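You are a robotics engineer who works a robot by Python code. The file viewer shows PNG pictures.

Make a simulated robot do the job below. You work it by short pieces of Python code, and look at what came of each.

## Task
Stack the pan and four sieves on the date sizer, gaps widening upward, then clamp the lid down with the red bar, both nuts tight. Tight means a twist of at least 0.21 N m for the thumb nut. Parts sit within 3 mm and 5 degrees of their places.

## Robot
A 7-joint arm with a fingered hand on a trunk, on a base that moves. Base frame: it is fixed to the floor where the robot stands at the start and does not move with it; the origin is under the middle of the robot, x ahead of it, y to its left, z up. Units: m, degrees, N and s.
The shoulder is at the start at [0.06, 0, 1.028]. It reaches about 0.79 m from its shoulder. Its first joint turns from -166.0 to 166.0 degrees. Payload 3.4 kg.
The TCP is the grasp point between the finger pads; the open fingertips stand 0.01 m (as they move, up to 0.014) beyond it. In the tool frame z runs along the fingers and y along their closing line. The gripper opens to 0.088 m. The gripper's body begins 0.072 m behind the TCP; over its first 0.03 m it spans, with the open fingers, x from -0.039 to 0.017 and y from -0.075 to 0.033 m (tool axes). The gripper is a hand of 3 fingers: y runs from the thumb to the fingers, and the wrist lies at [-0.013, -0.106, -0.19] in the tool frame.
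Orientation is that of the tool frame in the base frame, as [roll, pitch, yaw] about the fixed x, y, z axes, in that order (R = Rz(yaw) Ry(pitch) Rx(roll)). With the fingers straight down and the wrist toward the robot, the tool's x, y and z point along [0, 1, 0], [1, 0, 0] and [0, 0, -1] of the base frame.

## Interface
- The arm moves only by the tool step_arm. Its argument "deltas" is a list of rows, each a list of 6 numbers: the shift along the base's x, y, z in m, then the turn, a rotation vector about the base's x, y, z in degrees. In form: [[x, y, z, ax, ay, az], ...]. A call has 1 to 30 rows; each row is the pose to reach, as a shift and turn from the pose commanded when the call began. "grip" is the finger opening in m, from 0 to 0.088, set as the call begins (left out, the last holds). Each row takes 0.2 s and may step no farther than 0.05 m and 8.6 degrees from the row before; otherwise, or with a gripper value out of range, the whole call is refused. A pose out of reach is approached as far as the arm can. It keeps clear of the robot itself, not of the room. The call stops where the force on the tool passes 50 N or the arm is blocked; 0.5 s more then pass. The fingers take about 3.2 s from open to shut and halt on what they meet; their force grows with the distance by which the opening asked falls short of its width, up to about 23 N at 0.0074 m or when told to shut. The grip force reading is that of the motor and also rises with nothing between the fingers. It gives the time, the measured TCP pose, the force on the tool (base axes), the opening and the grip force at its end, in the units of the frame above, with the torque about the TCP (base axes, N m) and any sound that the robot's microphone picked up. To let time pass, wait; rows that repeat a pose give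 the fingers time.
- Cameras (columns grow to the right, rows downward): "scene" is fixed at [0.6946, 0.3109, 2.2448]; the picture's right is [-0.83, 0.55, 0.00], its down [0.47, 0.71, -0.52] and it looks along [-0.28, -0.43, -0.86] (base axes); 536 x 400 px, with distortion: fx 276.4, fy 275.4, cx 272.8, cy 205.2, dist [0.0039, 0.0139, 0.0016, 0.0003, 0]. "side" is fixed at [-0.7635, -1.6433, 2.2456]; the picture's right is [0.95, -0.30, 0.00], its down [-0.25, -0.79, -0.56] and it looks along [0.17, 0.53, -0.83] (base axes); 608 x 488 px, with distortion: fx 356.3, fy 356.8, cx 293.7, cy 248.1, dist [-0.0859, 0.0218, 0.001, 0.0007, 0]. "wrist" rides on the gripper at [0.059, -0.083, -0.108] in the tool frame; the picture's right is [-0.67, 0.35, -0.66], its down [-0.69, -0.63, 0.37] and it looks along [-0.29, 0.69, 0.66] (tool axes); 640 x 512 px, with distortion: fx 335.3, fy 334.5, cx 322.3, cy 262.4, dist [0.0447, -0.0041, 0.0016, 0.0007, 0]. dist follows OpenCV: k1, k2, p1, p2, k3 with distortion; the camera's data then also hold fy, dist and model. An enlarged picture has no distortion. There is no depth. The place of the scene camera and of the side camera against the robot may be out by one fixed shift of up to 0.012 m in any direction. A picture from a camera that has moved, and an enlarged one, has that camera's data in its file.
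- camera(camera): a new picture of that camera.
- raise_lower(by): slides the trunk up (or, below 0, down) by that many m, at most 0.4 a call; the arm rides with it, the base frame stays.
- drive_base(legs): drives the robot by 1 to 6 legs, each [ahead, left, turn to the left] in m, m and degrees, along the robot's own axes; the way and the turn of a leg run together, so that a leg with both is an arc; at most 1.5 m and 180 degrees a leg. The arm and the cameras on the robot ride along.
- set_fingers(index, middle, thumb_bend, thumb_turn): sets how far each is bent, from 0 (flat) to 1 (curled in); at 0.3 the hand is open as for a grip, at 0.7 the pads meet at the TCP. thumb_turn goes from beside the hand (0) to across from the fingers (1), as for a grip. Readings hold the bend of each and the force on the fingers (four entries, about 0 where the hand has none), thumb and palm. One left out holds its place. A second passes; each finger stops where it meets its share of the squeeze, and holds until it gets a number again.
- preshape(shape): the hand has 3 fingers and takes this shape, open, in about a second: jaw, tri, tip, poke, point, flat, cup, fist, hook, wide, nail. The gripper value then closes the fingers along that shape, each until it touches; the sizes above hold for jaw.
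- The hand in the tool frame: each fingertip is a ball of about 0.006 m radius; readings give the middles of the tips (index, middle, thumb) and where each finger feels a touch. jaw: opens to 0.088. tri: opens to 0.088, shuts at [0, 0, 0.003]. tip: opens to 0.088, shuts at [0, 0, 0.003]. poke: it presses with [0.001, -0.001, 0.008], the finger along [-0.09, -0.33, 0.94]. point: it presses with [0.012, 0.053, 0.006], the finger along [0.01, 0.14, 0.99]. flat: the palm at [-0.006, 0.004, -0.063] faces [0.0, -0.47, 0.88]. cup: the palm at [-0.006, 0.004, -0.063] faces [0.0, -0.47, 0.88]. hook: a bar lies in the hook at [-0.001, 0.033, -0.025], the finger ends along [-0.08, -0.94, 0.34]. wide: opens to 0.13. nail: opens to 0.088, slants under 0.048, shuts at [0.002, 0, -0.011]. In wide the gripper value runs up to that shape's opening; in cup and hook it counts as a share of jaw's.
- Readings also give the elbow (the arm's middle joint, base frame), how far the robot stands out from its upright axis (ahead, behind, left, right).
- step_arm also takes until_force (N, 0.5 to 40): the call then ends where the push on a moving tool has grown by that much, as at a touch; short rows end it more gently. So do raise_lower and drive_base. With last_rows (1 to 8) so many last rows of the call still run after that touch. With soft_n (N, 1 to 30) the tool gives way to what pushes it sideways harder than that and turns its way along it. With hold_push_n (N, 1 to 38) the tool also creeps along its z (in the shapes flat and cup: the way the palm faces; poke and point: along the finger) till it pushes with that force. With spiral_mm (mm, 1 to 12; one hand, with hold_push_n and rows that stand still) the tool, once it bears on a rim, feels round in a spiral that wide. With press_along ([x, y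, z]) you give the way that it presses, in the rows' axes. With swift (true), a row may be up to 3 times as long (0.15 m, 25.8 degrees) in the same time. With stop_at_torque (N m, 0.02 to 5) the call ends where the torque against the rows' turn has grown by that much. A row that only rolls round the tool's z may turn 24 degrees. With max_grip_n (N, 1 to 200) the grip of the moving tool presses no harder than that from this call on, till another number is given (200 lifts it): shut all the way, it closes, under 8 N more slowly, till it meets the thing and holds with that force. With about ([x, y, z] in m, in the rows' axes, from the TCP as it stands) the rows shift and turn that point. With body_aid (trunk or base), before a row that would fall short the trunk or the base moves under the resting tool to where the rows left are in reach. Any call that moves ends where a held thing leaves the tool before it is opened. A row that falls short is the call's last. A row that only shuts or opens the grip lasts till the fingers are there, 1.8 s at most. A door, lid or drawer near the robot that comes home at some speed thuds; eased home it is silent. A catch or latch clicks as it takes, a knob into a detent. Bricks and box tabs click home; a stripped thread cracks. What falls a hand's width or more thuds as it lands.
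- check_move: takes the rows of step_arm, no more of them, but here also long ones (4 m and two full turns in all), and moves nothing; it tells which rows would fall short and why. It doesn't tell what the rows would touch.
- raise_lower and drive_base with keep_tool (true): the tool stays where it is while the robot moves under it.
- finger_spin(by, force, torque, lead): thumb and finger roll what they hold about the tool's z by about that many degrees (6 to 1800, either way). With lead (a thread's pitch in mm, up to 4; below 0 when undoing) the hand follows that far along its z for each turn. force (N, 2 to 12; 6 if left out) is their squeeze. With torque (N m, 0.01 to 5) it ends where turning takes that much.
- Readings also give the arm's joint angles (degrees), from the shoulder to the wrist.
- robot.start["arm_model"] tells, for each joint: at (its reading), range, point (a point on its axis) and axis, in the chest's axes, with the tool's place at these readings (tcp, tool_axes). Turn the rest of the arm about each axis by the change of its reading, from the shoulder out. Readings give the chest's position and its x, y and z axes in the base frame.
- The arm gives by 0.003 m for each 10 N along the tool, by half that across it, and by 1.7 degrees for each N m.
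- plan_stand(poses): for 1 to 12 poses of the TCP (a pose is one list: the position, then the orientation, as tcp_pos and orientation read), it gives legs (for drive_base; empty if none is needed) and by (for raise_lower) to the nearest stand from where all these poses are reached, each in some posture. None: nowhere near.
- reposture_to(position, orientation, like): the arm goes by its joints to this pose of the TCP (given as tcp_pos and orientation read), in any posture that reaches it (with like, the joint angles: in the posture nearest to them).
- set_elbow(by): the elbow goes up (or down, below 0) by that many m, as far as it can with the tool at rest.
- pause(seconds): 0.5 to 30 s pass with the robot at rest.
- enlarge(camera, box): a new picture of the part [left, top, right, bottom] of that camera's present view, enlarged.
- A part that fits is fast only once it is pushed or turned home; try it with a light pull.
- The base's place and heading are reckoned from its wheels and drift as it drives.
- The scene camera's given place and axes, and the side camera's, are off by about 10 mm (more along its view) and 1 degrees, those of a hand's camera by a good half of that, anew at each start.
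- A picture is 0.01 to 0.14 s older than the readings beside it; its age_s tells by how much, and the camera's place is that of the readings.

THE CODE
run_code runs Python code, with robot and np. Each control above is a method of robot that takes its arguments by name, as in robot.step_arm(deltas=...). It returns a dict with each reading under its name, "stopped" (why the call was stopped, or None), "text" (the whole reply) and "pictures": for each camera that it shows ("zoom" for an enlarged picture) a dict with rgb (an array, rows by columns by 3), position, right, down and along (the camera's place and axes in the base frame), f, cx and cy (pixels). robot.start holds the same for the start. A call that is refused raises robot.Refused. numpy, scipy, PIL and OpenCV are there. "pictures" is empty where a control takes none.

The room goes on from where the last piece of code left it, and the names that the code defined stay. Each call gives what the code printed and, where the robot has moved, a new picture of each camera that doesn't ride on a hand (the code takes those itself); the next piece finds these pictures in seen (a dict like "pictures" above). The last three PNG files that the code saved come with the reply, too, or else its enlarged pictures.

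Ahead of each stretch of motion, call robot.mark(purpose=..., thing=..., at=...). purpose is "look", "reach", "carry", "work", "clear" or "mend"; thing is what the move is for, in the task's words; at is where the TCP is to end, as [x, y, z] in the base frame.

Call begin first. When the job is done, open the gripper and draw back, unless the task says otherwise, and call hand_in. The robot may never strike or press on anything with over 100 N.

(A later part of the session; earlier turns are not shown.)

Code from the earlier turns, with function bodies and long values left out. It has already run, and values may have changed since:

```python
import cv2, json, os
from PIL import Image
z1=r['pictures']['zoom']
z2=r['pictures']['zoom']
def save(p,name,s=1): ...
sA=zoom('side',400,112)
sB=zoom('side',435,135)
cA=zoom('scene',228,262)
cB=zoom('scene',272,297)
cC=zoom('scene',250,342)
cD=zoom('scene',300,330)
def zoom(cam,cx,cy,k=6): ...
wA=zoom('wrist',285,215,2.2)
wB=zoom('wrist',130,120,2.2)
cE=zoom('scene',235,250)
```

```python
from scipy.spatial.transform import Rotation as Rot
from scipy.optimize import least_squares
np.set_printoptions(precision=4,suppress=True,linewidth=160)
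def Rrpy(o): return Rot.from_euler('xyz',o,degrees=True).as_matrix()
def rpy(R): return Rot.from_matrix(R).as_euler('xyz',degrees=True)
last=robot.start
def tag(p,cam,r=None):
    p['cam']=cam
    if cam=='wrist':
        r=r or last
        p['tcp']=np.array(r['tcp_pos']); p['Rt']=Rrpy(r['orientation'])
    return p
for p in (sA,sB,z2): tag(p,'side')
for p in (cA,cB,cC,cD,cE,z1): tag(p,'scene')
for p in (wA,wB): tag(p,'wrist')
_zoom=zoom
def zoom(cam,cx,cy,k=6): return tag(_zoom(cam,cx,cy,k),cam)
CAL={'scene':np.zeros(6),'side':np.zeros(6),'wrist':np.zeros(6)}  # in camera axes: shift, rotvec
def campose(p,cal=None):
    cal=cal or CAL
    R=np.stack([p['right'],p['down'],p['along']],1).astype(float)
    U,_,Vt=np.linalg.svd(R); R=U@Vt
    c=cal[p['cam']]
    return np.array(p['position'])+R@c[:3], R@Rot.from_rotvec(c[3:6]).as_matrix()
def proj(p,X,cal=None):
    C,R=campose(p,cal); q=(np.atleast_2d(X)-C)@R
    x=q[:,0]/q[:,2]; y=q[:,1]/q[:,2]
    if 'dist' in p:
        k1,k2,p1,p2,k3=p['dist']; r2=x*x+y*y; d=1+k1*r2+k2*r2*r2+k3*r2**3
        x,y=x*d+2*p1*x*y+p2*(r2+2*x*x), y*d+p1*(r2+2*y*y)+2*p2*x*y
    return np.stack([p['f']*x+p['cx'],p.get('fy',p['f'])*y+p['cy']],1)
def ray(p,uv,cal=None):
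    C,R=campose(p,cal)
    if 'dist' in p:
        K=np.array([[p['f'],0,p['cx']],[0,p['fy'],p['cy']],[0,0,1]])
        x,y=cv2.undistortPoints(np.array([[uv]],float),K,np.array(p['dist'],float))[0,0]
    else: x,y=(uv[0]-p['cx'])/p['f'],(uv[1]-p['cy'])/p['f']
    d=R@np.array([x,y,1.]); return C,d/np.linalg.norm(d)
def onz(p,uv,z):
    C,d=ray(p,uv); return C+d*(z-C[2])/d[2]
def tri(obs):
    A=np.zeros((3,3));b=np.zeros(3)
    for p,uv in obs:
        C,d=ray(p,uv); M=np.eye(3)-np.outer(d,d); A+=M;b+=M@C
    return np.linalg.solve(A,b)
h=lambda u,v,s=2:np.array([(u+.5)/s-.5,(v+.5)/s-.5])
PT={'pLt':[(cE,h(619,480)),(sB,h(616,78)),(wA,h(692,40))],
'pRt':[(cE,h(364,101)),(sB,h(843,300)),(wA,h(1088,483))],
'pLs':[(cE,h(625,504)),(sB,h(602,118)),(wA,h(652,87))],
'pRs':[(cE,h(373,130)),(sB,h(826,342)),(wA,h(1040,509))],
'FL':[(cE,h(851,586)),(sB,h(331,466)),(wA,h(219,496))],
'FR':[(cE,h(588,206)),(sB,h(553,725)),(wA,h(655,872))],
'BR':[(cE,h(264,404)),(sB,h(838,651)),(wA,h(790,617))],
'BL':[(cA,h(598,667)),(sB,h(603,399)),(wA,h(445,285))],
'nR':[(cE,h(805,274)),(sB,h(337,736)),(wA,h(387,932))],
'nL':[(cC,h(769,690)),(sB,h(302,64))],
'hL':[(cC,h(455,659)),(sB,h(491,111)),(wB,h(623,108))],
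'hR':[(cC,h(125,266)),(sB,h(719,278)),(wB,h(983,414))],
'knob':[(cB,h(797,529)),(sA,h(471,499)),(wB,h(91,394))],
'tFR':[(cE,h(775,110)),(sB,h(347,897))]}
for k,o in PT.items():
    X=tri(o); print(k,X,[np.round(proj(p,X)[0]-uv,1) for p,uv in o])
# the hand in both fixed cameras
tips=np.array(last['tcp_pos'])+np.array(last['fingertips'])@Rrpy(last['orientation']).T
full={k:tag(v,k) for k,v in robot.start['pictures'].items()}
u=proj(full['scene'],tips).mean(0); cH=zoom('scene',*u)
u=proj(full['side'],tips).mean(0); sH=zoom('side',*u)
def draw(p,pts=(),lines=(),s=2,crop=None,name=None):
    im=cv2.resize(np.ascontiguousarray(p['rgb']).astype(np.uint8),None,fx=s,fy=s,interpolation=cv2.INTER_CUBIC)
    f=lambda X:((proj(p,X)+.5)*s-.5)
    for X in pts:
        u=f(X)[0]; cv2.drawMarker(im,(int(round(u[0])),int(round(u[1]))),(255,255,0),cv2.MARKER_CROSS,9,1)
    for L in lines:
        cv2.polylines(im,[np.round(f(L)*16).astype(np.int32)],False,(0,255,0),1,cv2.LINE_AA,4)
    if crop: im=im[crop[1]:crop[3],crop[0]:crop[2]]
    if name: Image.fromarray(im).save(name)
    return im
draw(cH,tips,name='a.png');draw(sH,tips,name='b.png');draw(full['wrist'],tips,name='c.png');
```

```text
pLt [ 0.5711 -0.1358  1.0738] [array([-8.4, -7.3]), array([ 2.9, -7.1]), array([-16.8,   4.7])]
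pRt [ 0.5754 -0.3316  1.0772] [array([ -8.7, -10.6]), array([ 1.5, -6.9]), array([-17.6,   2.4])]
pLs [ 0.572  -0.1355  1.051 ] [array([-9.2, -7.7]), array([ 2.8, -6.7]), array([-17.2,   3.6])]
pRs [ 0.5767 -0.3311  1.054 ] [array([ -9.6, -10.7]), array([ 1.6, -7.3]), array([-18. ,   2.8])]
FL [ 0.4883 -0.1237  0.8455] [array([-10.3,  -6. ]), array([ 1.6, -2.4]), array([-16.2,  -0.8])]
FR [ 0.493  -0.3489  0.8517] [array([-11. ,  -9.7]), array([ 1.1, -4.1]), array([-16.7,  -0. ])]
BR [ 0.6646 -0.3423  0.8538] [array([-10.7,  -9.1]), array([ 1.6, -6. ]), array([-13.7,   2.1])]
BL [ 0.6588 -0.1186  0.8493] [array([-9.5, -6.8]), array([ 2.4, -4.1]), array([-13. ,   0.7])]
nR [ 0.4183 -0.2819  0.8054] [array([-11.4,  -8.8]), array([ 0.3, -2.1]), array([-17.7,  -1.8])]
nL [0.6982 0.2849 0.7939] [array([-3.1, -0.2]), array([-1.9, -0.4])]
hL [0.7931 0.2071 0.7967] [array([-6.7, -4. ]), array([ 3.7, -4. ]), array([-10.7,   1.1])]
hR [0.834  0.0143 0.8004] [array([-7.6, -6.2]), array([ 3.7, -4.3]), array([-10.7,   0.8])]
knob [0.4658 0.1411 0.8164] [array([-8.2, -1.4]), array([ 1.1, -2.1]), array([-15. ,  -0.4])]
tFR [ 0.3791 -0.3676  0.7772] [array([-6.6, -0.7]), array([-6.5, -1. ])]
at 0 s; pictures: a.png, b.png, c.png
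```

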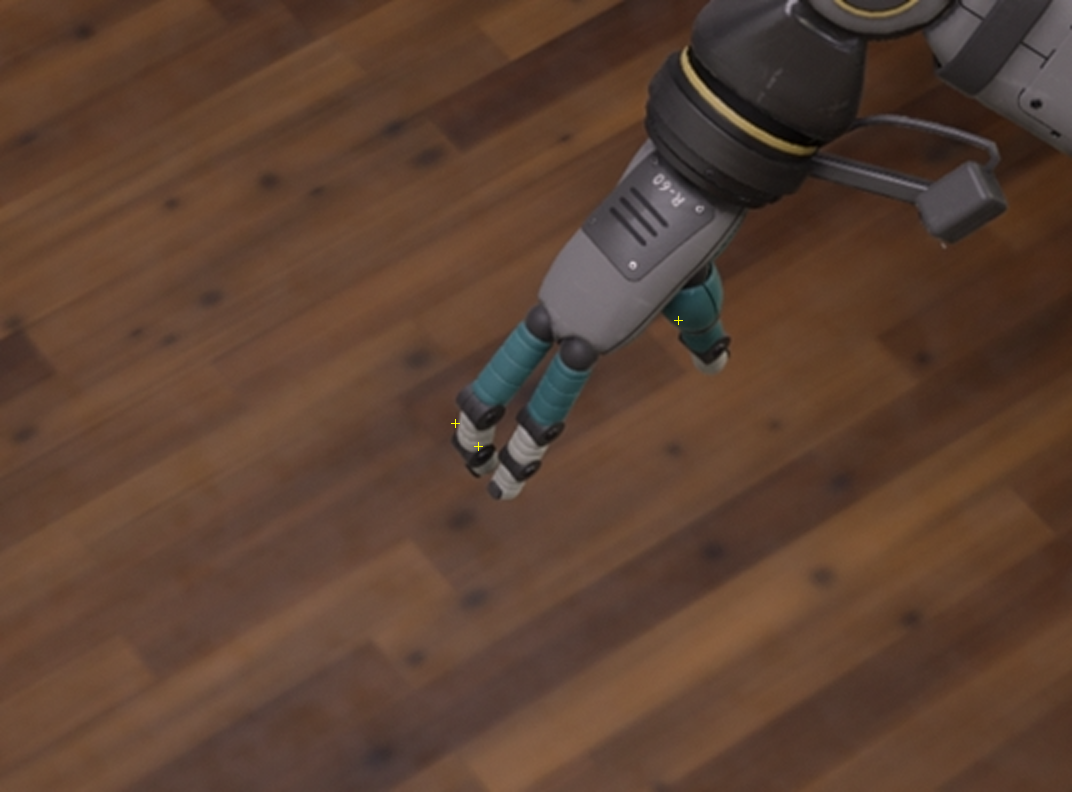

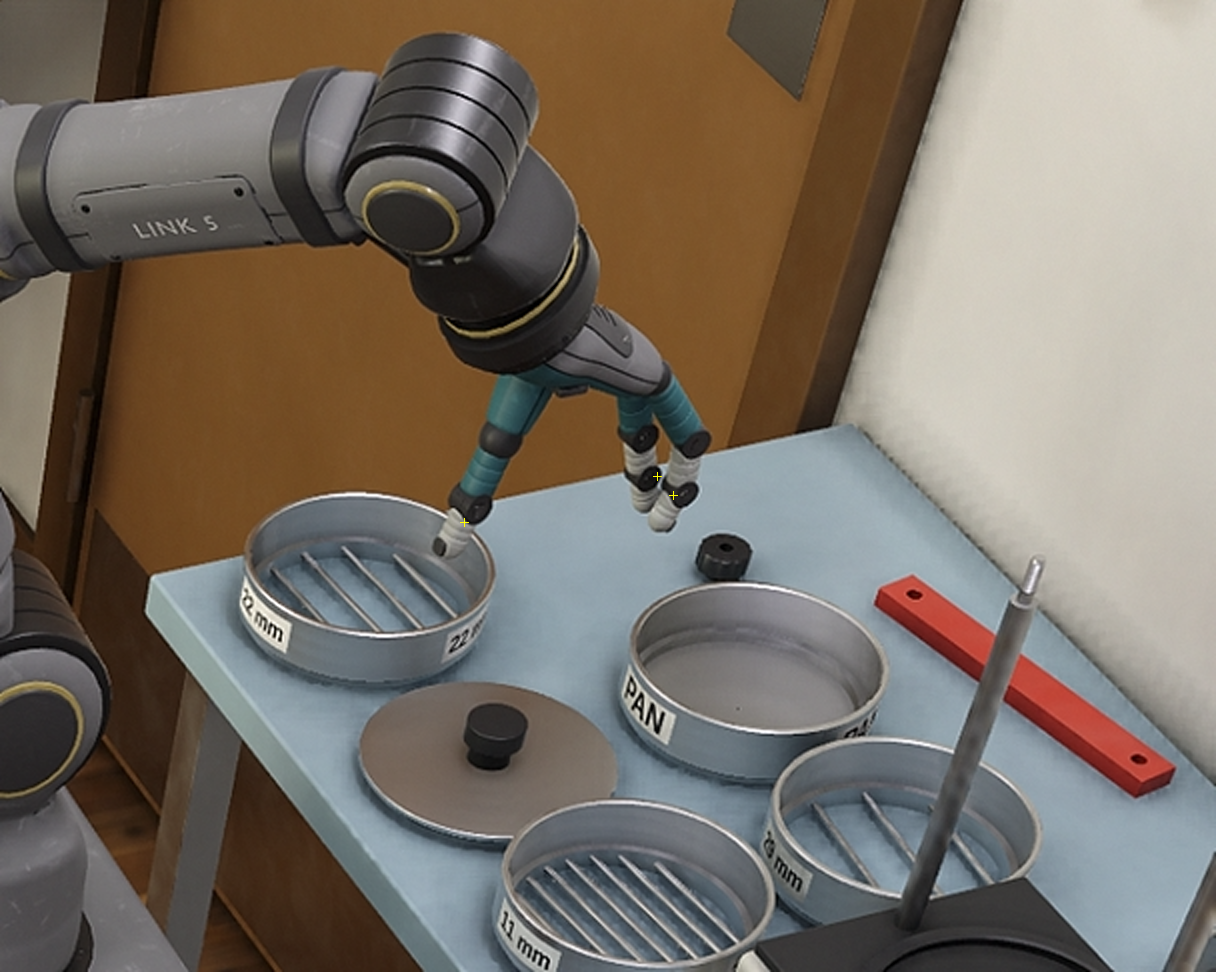

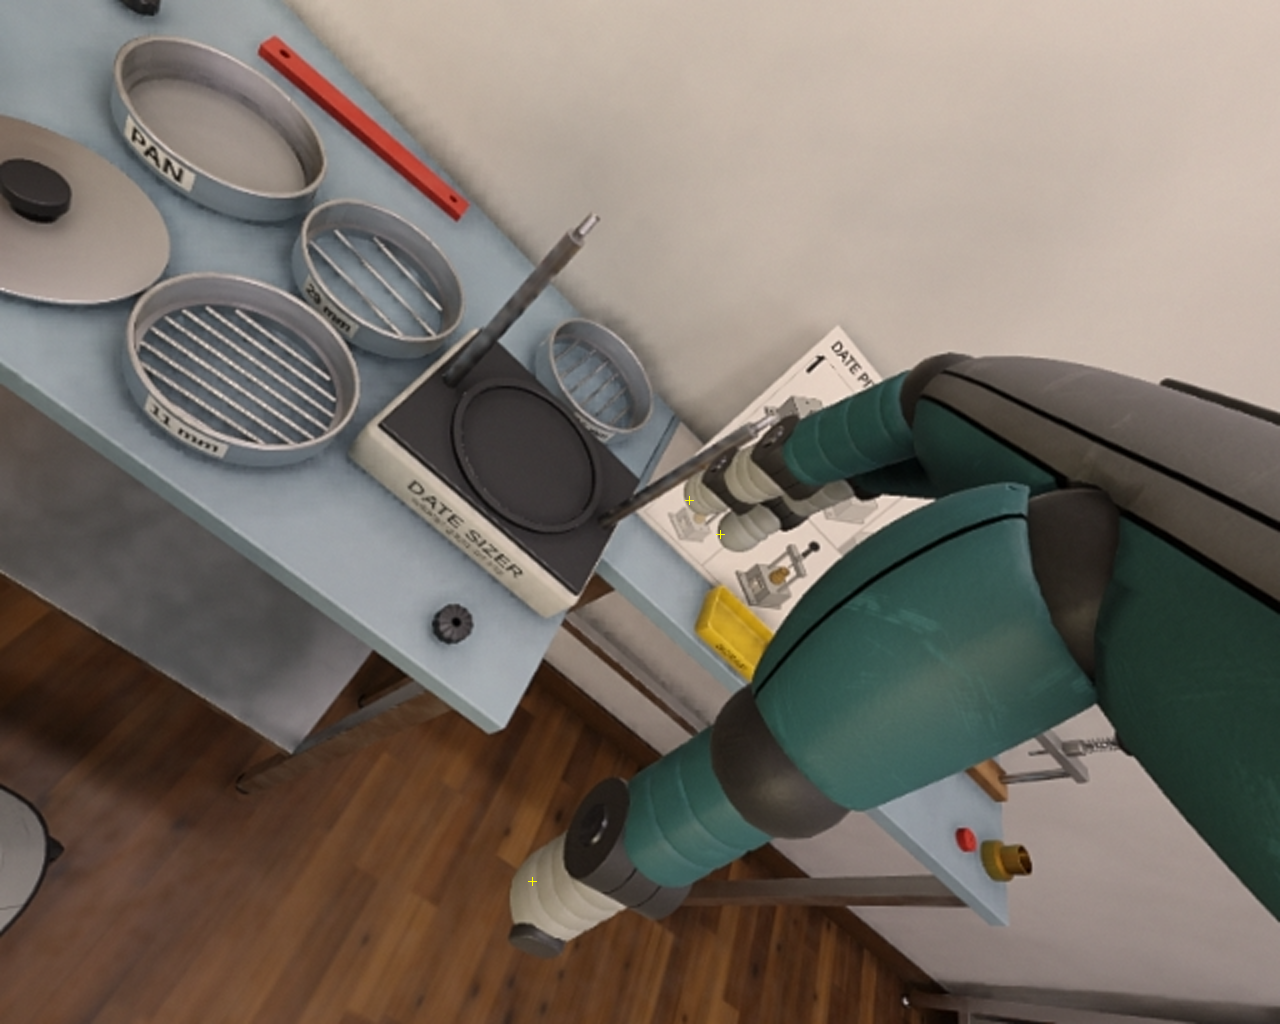

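```python
KN=[(cH,h(508,485),tips[0],1.),(cH,h(484,463),tips[1],1.5),(cH,h(710,358),tips[2],1.),
(sH,h(646,501),tips[0],1.),(sH,h(662,520),tips[1],1.),(sH,h(449,546),tips[2],1.),
(full['wrist'],h(707,492),tips[0],2.),(full['wrist'],h(742,530),tips[1],2.),(full['wrist'],h(545,900),tips[2],3.)]
def bundle(PT,KN,verbose=True):
    names=list(PT); X0=np.array([tri(PT[k]) for k in names])
    def un(x): return {'scene':x[:6],'side':x[6:12],'wrist':x[12:18]},dict(zip(names,x[18:].reshape(-1,3)))
    def res(x):
        cal,P=un(x); r=[]
        for c,(a,b) in {'scene':(.013,1.),'side':(.013,1.),'wrist':(.006,.6)}.items():
            r+=list(cal[c][:3]/a)+list(np.degrees(cal[c][3:])/b)
        for k in names:
            for p,uv in PT[k]: r+=list((proj(p,P[k],cal)[0]-uv)/p.get('sig',.7))
        for p,uv,X,s in KN: r+=list((proj(p,X,cal)[0]-uv)/s)
        for a,b in [('pLt','pRt'),('pLs','pRs'),('FL','FR'),('FL','BR'),('FL','BL'),('nR','nL'),('hL','hR')]:
            r.append((P[a][2]-P[b][2])/.0003)
        r+=list((P['pLt']-P['pLs'])[:2]/.0002)+list((P['pRt']-P['pRs'])[:2]/.0002)
        r+=list(((P['pLt']+P['pRt'])/2-(P['FL']+P['FR']+P['BL']+P['BR'])/4)[:2]/.0005)
        return np.array(r)
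    s=least_squares(res,np.r_[CAL['scene'],CAL['side'],CAL['wrist'],X0.ravel()],x_scale=.01)
    cal,P=un(s.x); sd=np.sqrt(np.diag(np.linalg.inv(s.jac.T@s.jac)))
    if verbose:
        print('cost',s.cost,len(s.fun))
        for c in cal: print(c,cal[c][:3],np.degrees(cal[c][3:]))
        for i,k in enumerate(names): print(k,P[k],sd[18+3*i:21+3*i],[np.round(proj(p,P[k],cal)[0]-uv,1).tolist() for p,uv in PT[k]])
        print([np.round(proj(p,X,cal)[0]-uv,1).tolist() for p,uv,X,s_ in KN])
    return cal,P
CAL,P=bundle(PT,KN)
print(np.linalg.norm(P['pLt']-P['pRt']),np.linalg.norm(P['hL']-P['hR']))
```

```text
cost 19.589650466332177 129
scene [-0.0003 -0.0017  0.0101] [ 0.5854 -0.4515 -0.5366]
side [ 0.0081 -0.0076  0.0053] [ 0.2268 -0.163   0.246 ]
wrist [-0.002   0.0009  0.0063] [ 0.0139 -0.5705  0.4743]
pLt [ 0.5672 -0.1409  1.0814] [0.0017 0.0017 0.0012] [[0.4, 0.9], [0.3, -0.4], [0.5, 0.1]]
pRt [ 0.5745 -0.3339  1.0815] [0.0018 0.0016 0.0012] [[0.1, 0.7], [0.1, 0.8], [-0.1, -1.2]]
pLs [ 0.5673 -0.1409  1.0593] [0.0017 0.0017 0.0012] [[0.1, -0.4], [-0.1, -0.2], [-0.2, 0.1]]
pRs [ 0.5746 -0.3338  1.0593] [0.0018 0.0016 0.0012] [[0.0, -0.9], [-0.2, -0.0], [-0.1, 0.5]]
FL [ 0.4822 -0.1297  0.8619] [0.0015 0.0014 0.0021] [[0.5, -0.4], [0.1, 0.1], [0.4, -0.4]]
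FR [ 0.4901 -0.3505  0.862 ] [0.0016 0.0015 0.0021] [[-0.0, 0.4], [0.2, 0.2], [-0.0, 0.5]]
BR [ 0.6602 -0.3439  0.862 ] [0.0022 0.0021 0.0021] [[-0.6, 0.5], [-0.3, -0.7], [-0.0, 1.3]]
BL [ 0.6515 -0.1238  0.8619] [0.0021 0.0021 0.0021] [[-0.0, -0.1], [-0.3, 0.1], [0.3, -0.1]]
nR [ 0.415  -0.2843  0.82  ] [0.0013 0.0012 0.0023] [[-0.0, 0.0], [-0.2, 0.2], [0.1, -0.1]]
nL [0.6878 0.2674 0.82  ] [0.0031 0.0033 0.0023] [[-0.5, -0.1], [-0.7, -0.4]]
hL [0.7808 0.1954 0.8135] [0.0032 0.0033 0.0026] [[-0.2, -0.1], [0.4, 0.2], [-0.5, -0.1]]
hR [0.8236 0.0076 0.8135] [0.003  0.003  0.0026] [[-0.1, -0.2], [0.2, 0.1], [-0.2, -0.3]]
knob [0.4579 0.1273 0.8383] [0.0021 0.0022 0.0021] [[0.5, -0.0], [0.6, 0.4], [0.1, -0.1]]
tFR [ 0.3778 -0.3763  0.7995] [0.0015 0.0013 0.0024] [[0.1, 0.0], [0.1, 0.0]]
[[-0.5, -0.6], [-0.0, -0.9], [-0.1, 0.5], [-0.5, -0.5], [-0.6, -0.8], [1.1, 0.6], [-1.1, 1.7], [-2.5, 0.1], [1.4, -1.3]]
0.19316280899971225 0.19267466884034645
at 0 s; pictures: none, as the robot has not moved
```

```python
def circ(c,r,n=90,a0=0,a1=360):
    a=np.radians(np.linspace(a0,a1,n+1)); return np.c_[c[0]+r*np.cos(a),c[1]+r*np.sin(a),np.full(n+1,c[2])]
def fitc(obs,z0=.85,fixz=None,fixr=None):
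    def res(x):
        z=x[2] if fixz is None else fixz; rr=x[3] if fixr is None else fixr
        return np.array([np.linalg.norm(onz(p,uv,z)[:2]-x[:2])-rr for p,uv in obs]+[1e-4*(x[2]-z0),1e-4*(x[3]-.07)])
    c=np.mean([onz(p,uv,z0) for p,uv in obs],0)
    s=least_squares(res,np.r_[c,.07],x_scale=.01); return s.x,np.std(s.fun)
def H(p,*l): return [(p,h(*uv)) for uv in l]
OB={'pan':H(cC,(711,56),(509,280),(900,256),(695,481))+H(sA,(735,360),(868,450),(604,425),(738,516))+H(wB,(360,74),(708,335),(600,417),(260,150)),
's11':H(cB,(563,26),(388,205),(743,200),(568,377))+H(sA,(610,579),(752,678),(476,655),(622,753))+H(wB,(455,581),(775,840),(600,967),(275,725)),
's29':H(cB,(228,254),(35,455),(405,430),(215,631))+H(sB,(478,257),(622,352),(345,333))+H(wB,(752,418),(1008,645),(900,727),(649,505)),
's16':H(cA,(243,424),(48,615),(403,580),(208,773))+H(sB,(895,437),(1047,550),(915,620))+H(wA,(655,262),(821,445),(748,515),(591,330)),
'lid':H(cB,(790,354),(611,545),(979,545),(800,738))+H(sA,(455,461),(331,535),(593,550))+H(wB,(370,520),(160,652),(130,283)),
'seatin':H(cE,(562,334),(386,510),(719,480),(545,648))+H(sB,(570,460),(443,535),(600,632))+H(wA,(495,412),(399,510),(693,620),(603,717)),
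'seatout':H(cE,(562,319),(369,510),(735,480),(545,664))+H(sB,(570,449),(428,535),(600,643))+H(wA,(495,396),(383,510),(708,620),(603,733))}
C={}
for k,o in OB.items():
    C[k],e=fitc(o); print(k,C[k],e)
C['s22'],e=fitc(H(sA,(335,269),(215,335),(469,350),(345,417)),fixz=C['pan'][2]); C['s22'][2]=C['pan'][2]; print(C['s22'])
L=[circ(c,c[3]) for c in C.values()]
draw(cD,lines=L,name='a.png');draw(wB,lines=L+[circ([c[0],c[1],.808],c[3]) for k,c in C.items() if k in('pan','s11','s29')],name='b.png');
save(zoom('wrist',110,190,4.5),'c.png',2)
```

```text
pan [0.6319 0.1336 0.8399 0.0764] 0.0008526653185272113
s11 [ 0.4641 -0.0369  0.8405  0.0761] 0.0010437221259256846
s29 [ 0.6374 -0.0307  0.841   0.0758] 0.0006820184608575271
s16 [ 0.7704 -0.2458  0.8401  0.0765] 0.0009049036177877916
lid [0.4575 0.1271 0.8132 0.0759] 0.0005175512604098099
seatin [ 0.5702 -0.237   0.8698  0.0719] 0.0008799076928222673
seatout [ 0.5704 -0.2372  0.8702  0.0796] 0.0006768100729527584
[0.4518 0.292  0.8399 0.0764]
at 0 s; pictures: a.png, b.png, c.png
```

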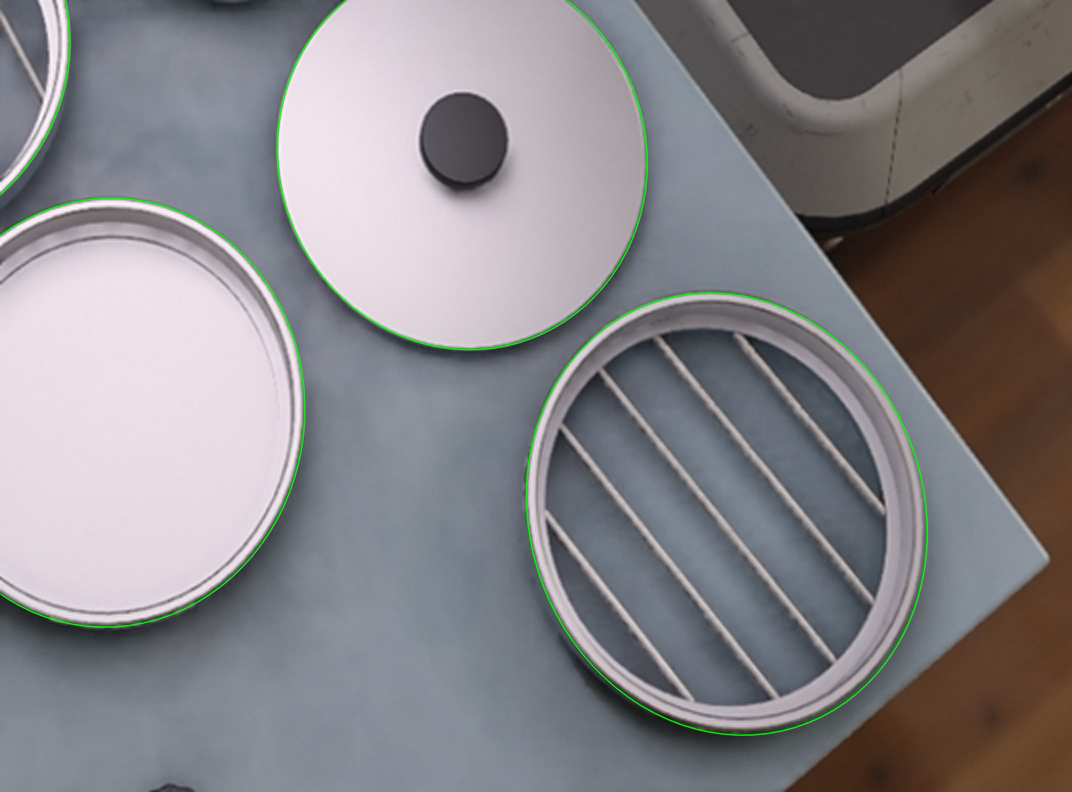

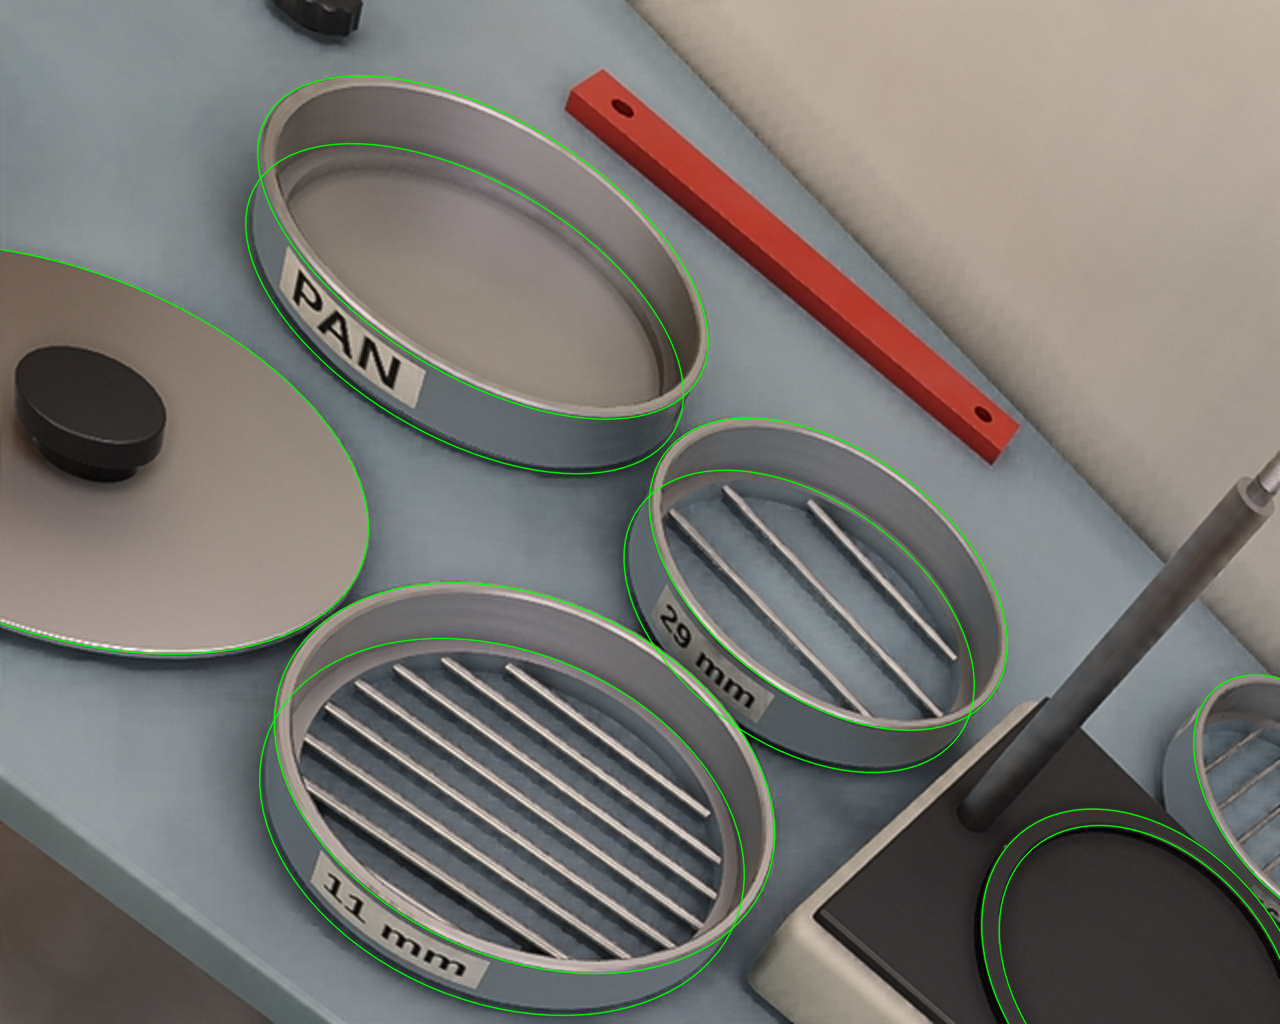

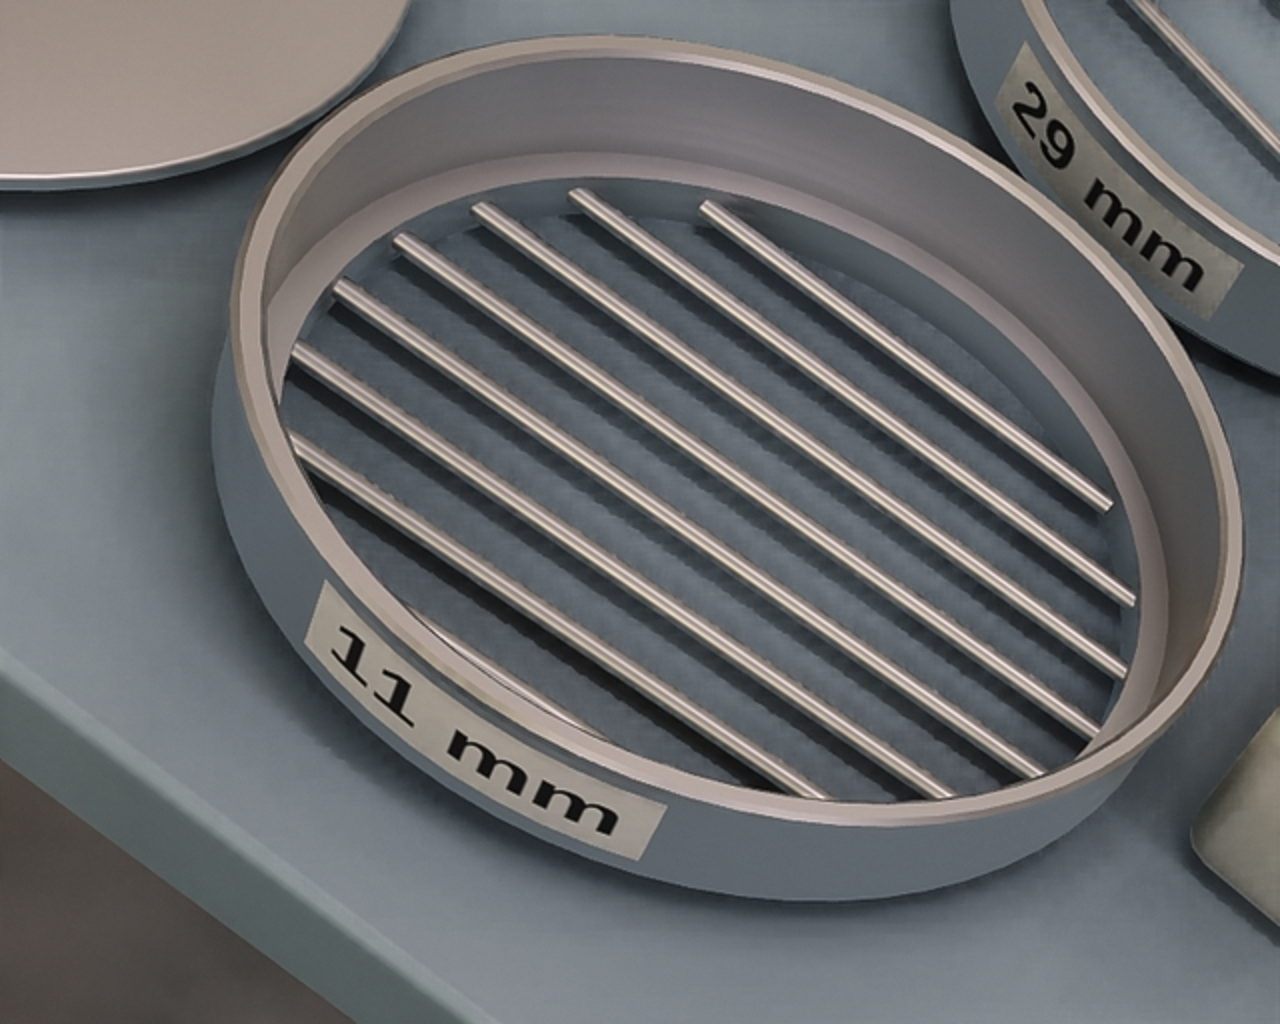

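```python
def Rtool(yaw=0,tilt=0):
    # yaw: heading of tool y (thumb->fingers) from base x ; tilt>0: fingers point forward
    R0=np.array([[0,1,0],[1,0,0],[0,0,-1.]]).T
    return Rot.from_euler('z',yaw,degrees=True).as_matrix()@Rot.from_euler('y',-tilt,degrees=True).as_matrix()@R0
def rimpose(c,yaw,z=.826,r=.074):
    a=np.radians(yaw); return np.array([c[0]-r*np.cos(a),c[1]-r*np.sin(a),z])
def pose(p,R): return [float(v) for v in np.r_[p,rpy(R)]]
tests={'pan':pose(rimpose(C['pan'],0),Rtool(0)),'s11':pose(rimpose(C['s11'],0),Rtool(0)),'s16':pose(rimpose(C['s16'],-65),Rtool(-65)),
'bar':pose([.802,.1015,.81],Rtool(12.8)),'nL':pose([.688,.267,.815],Rtool(10)),'seat':pose(rimpose(C['seatin'],0,.89),Rtool(0))}
for k,v in tests.items(): print(k,robot.plan_stand(poses=[v])['text'])
print(robot.plan_stand(poses=list(tests.values()))['text'])
sR=zoom('side',365,170,2.8); cR=zoom('scene',335,265,3.2); cW=zoom('scene',195,260,4)
save(sR,'a.png',2); save(cR,'b.png',2); save(cW,'c.png',2)
```

```text
pan legs: []
by: 0.0
s11 legs: []
by: -0.1
s16 legs: [[0.15, -0.075, 0.0]]
by: 0.0
bar legs: [[0.225, 0.0, 0.0]]
by: -0.2
nL legs: [[0.15, 0.0, 0.0]]
by: 0.0
seat legs: []
by: 0.0
legs: [[0.3, 0.0, 0.0]]
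by: -0.3
at 0 s; pictures: scene, side, a.png, b.png, c.png
```

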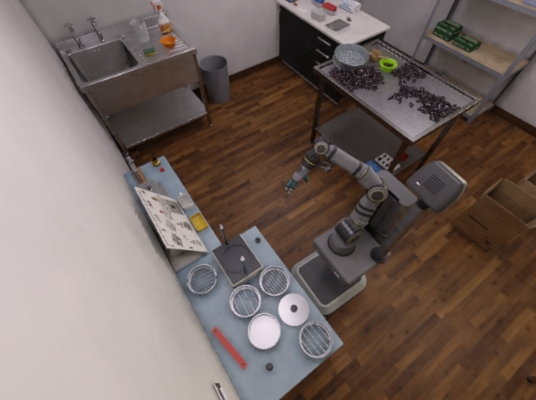

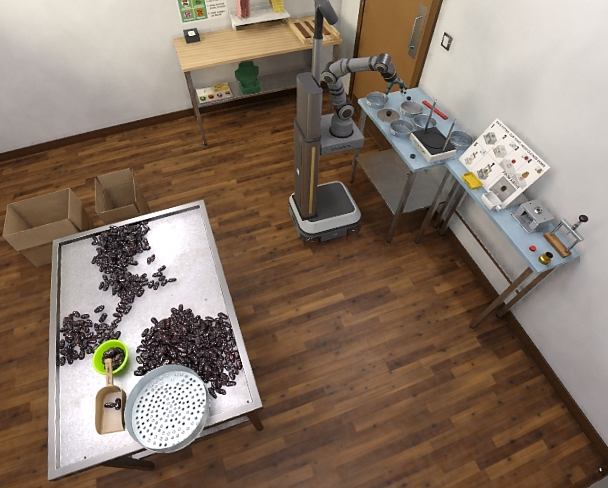

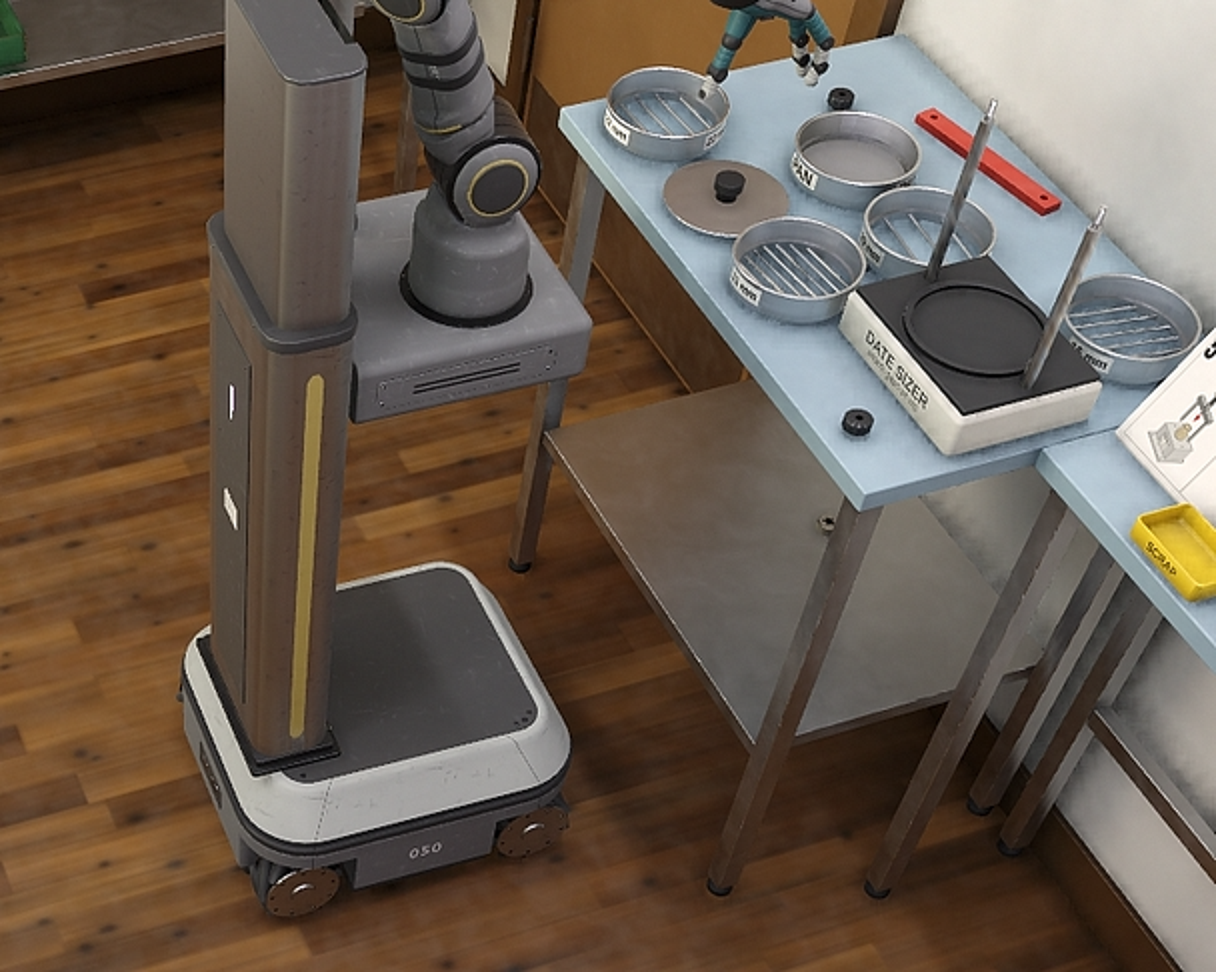

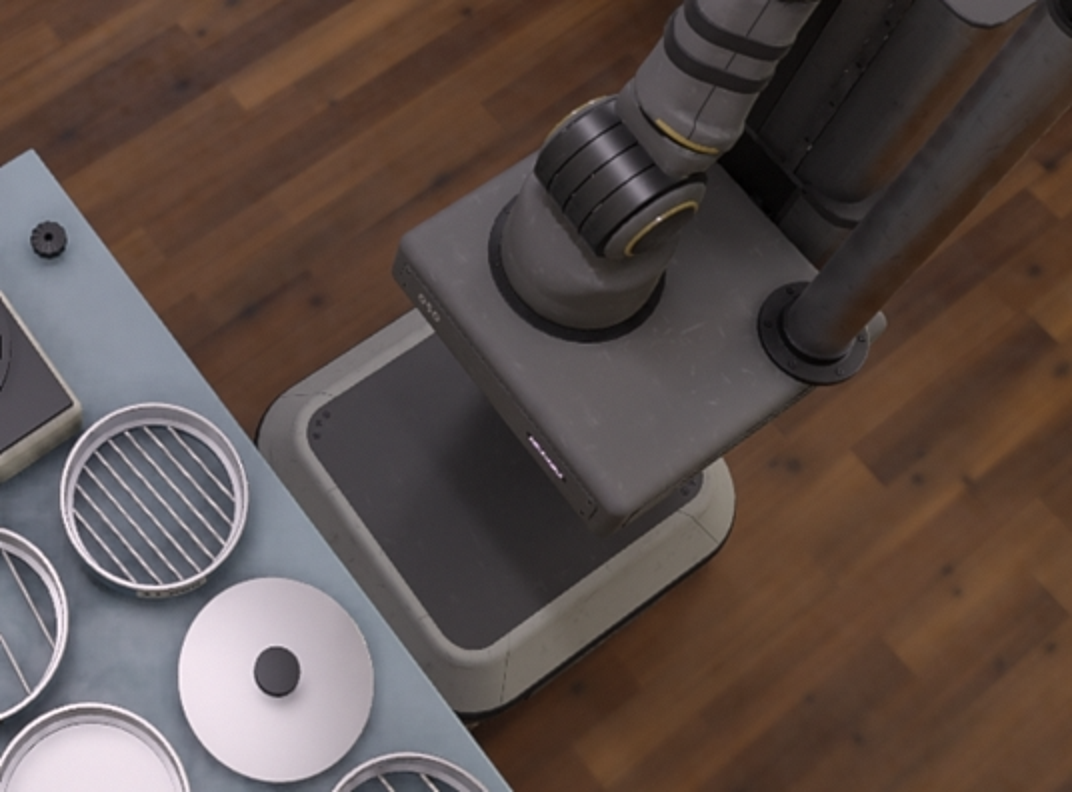

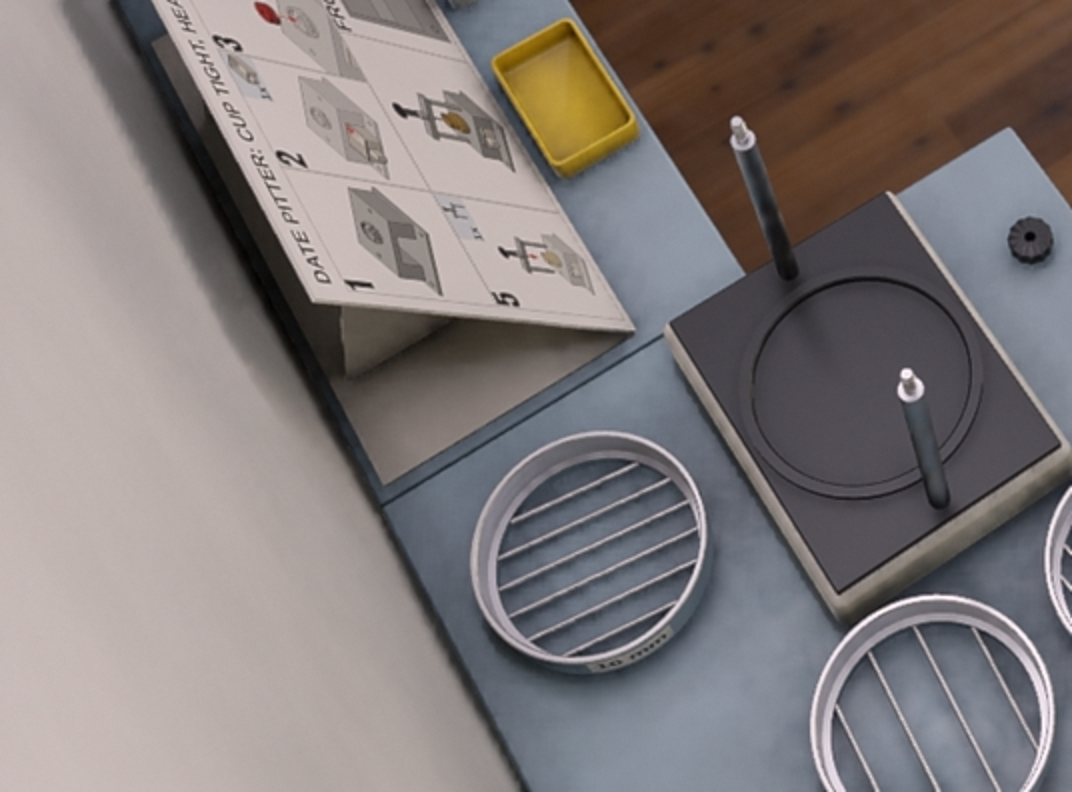

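```python
legL=onz(sR,h(520,567),0); legR=onz(sR,h(719,889),0); print('legs',legL,legR)
def onx(p,uv,x):
    Cc,d=ray(p,uv); return Cc+d*(x-Cc[0])/d[0]
def ony(p,uv,y):
    Cc,d=ray(p,uv); return Cc+d*(y-Cc[1])/d[1]
print('shelf',ony(sR,h(545,432),legL[1]),ony(sR,h(756,748),legR[1]),ony(sR,h(800,744),legR[1]))
print('base top',tri([(sR,h(470,575)),(cR,h(470,650))]),tri([(sR,h(524,717)),(cR,h(320,424))]))
for z in (.15,.2): print('base front',onz(sR,h(540,660),z),onz(cR,h(258,440),z))
print('platform',tri([(sR,h(590,322)),(cR,h(398,243))]))
print('table',onz(cD,h(1049,557),.8),onz(cW,h(385,507),.8),onz(cC,h(262,790),.8),onz(sA,h(835,202),.8))
print('sign',tri([(cW,h(634,331)),(sB,h(869,767))]),tri([(cW,h(312,300)),(wA,h(1226,281))]))
AM=robot.start['arm_model']; q0=np.array(AM['at']); JP=np.array(AM['point']); JA=np.array(AM['axis']); JA/=np.linalg.norm(JA,axis=1)[:,None]
RG=np.array(AM['range'])
def fk(q,chest=np.array([0,0,1.028])):
    R=np.eye(3);t=np.zeros(3);pts=[]
    for i in range(7):
        pts.append(R@JP[i]+t)
        Ri=Rot.from_rotvec(JA[i]*np.radians(q[i]-q0[i])).as_matrix()
        t=t+R@(JP[i]-Ri@JP[i]); R=R@Ri
    return R@np.array(AM['tcp'])+t+chest,R@np.array(AM['tool_axes']).T,np.array(pts)+chest
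p,R,pts=fk(q0); print(p,(pts-p)@R, JA[6]@R)
print(np.linalg.norm(JP[3]-JP[1]),np.linalg.norm(JP[5]-JP[3]))
def ik(p,R,chest,qi,w=1e-4):
    def res(q):
        a,b,pts=fk(q,chest)
        return np.r_[(a-p),.3*Rot.from_matrix(b@R.T).as_rotvec(),w*np.radians(q-qi)]
    s=least_squares(res,np.clip(qi,RG[:,0]+.1,RG[:,1]-.1),bounds=(RG[:,0],RG[:,1]),x_scale=30)
    return s.x,np.linalg.norm(s.fun[:6])
for bx in (.1,.13,.16):
  for k,v in tests.items():
    ch=np.array([bx,0,1.028]); q,e=ik(np.array(v[:3]),Rrpy(v[3:]),ch,np.array([0,40,0,80,0,30,0.]))
    print(bx,k,np.round(q),round(e,4),fk(q,ch)[2][[3,5]].ravel())
```

```text
legs [0.3904 0.3419 0.    ] [ 0.4135 -0.3377  0.    ]
shelf [0.3914 0.3419 0.2822] [ 0.389  -0.3377  0.3253] [ 0.4566 -0.3377  0.3085]
base top [0.1813 0.1414 0.2462] [ 0.1596 -0.144   0.2513]
base front [0.2688 0.0266 0.15  ] [ 0.2096 -0.1929  0.15  ]
base front [ 0.2444 -0.0131  0.2   ] [ 0.2211 -0.181   0.2   ]
platform [ 0.1728 -0.0971  0.8641]
table [0.3497 0.3741 0.8   ] [ 0.8773 -0.358   0.8   ] [0.8625 0.1925 0.8   ] [0.8531 0.3896 0.8   ]
sign [ 0.6818 -0.3784  0.8063] [ 0.8313 -0.3735  1.0647]
[ 0.2117 -0.2367  1.2291] [[ 0.2364 -0.1505  0.3545]
 [ 0.2365 -0.1505  0.201 ]
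 [ 0.2389 -0.1872  0.132 ]
 [ 0.2185 -0.2533 -0.0399]
 [ 0.1465 -0.218  -0.1079]
 [-0.0127 -0.106  -0.1898]
 [-0.0127 -0.0638 -0.1338]] [0.0001 0.6018 0.7986]
0.2625485859798144 0.31244164255105306
0.1 pan [  -0.   22.   24.  128. -102.   21.  116.] 0.0 [0.2868 0.0136 1.2583 0.4519 0.1209 1.0158]
0.1 s11 [ -26.    7.  -49.  147.   85.   20. -103.] 0.083 [ 0.2226  0.0004  1.2835  0.375  -0.0923  1.027 ]
0.1 s16 [ -8.  63. -34.  60.  -3.  42.  63.] 0.0 [ 0.4068  0.0154  1.1193  0.6829 -0.088   1.0158]
0.1 bar [-4. 65.  6. 51. -1. 27. -7.] 0.0 [0.4108 0.0222 1.1059 0.7014 0.0657 0.9998]
0.1 nL [-41.  51. -17.  78.  -3.  17.  26.] 0.0 [0.3369 0.1378 1.1659 0.5858 0.2361 1.0048]
0.1 seat [ 42.  13.  -5. 121.  59.  33. -95.] 0.0 [ 0.2283 -0.0657  1.2735  0.3903 -0.2497  1.0798]
0.13 pan [   4.   18.   30.  134. -106.   23.  122.] 0.0 [0.302  0.0091 1.266  0.4519 0.1209 1.0158]
0.13 s11 [ -25.    8.  -56.  147.   77.   26. -101.] 0.105 [ 0.2539 -0.002   1.2832  0.3923 -0.1175  1.028 ]
0.13 s16 [-14.  58. -39.  73.   0.  35.  61.] 0.0 [ 0.4249  0.0346  1.1424  0.6829 -0.088   1.0158]
0.13 bar [-4. 57.  6. 67. -2. 20. -6.] 0.0 [0.427  0.0191 1.1417 0.7014 0.0657 0.9998]
0.13 nL [-47.  47. -21.  88.  -0.  13.  27.] 0.0 [0.3455 0.1454 1.1827 0.5858 0.2361 1.0048]
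0.13 seat [  39.   10.  -13.  126.   61.   35. -101.] 0.0 [ 0.2473 -0.0557  1.2787  0.3903 -0.2497  1.0798]
0.16 pan [   3.   14.   32.  141. -109.   23.  128.] 0.0 [0.3133 0.0121 1.2738 0.4519 0.1209 1.0158]
0.16 s11 [-44. 103. -90. 147. 124. 115. -96.] 0.1248 [ 0.427   0.1522  0.9713  0.3958 -0.1541  1.024 ]
0.16 s16 [-19.  54. -43.  84.   4.  30.  59.] 0.0 [ 0.4426  0.0504  1.1597  0.6829 -0.088   1.0158]
0.16 bar [-4. 50.  6. 79. -2. 14. -5.] 0.0 [0.4426 0.0177 1.168  0.7014 0.0657 0.9998]
0.16 nL [-53.  43. -26.  96.   2.  10.  27.] 0.0 [0.3534 0.1524 1.196  0.5858 0.2361 1.0048]
0.16 seat [  37.    7.  -19.  130.   62.   37. -105.] 0.0 [ 0.2652 -0.0477  1.2827  0.3903 -0.2497  1.0798]
at 0 s; pictures: none, as the robot has not moved
```

```python
LOG=[]
def rep(r,full=False):
    global last
    last=r; LOG.append({k:v for k,v in r.items() if k!='pictures'})
    if full: print(r['text'])
    else: print('t',r['t'],'stop',r['stopped'],'p',r['tcp_pos'],'o',r['orientation'],'F',r['ft_force'],'T',r['torque'],'gap',r['finger_gap'],'gf',r['gripper_force'],'q',r['joint angles'],{k:v for k,v in r.items() if 'sound' in k})
    return r
def mark(pu,th,at): robot.mark(purpose=pu,thing=th,at=[round(float(v),4) for v in at])
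CAL0={k:v.copy() for k,v in CAL.items()}; P0={k:v.copy() for k,v in P.items()}; C0={k:v.copy() for k,v in C.items()}
mark('reach','pan',rimpose(C['pan'],0))
r=rep(robot.drive_base(legs=[[0.11,0,0]]),True)
```

```text
t: 1.3
tcp_pos: [0.3208, -0.2366, 1.2288]
orientation: [179.7, -0.1, 90.2]
ft_force: [0.4, -0.2, 0.8]
torque: [0.02, -0.04, 0.03]
finger_gap: 0.0878
gripper_force: 0.0
shape: jaw
bend: [0.3, 0.3, 0.3, 0.97]
finger forces: [0.0, 0.0, 0.1, 0.0, 0.0, 0.0]
fingertips: [[0.0048, 0.0489, 0.0014], [-0.0089, 0.0499, 0.0024], [-0.0007, -0.0494, 0.0016]]
joint angles: [3.8, -28.1, -46.0, 86.0, 8.0, 89.4, -48.9]
elbow: [0.0687, -0.0175, 1.2679]
trunk travel left (down, up): [-0.501, 0.089]
robot x, y, heading: [0.1141, 0.0027, -0.1]
stands out: [0.272, 0.249, 0.238, 0.298]
chest position: [0.1109, 0.0011, 1.0272]
chest axes: [[1.0, 0.0023, 0.0018], [-0.0023, 1.0, -0.0002], [-0.0018, 0.0002, 1.0]]
at 1 s; pictures: scene, side
```

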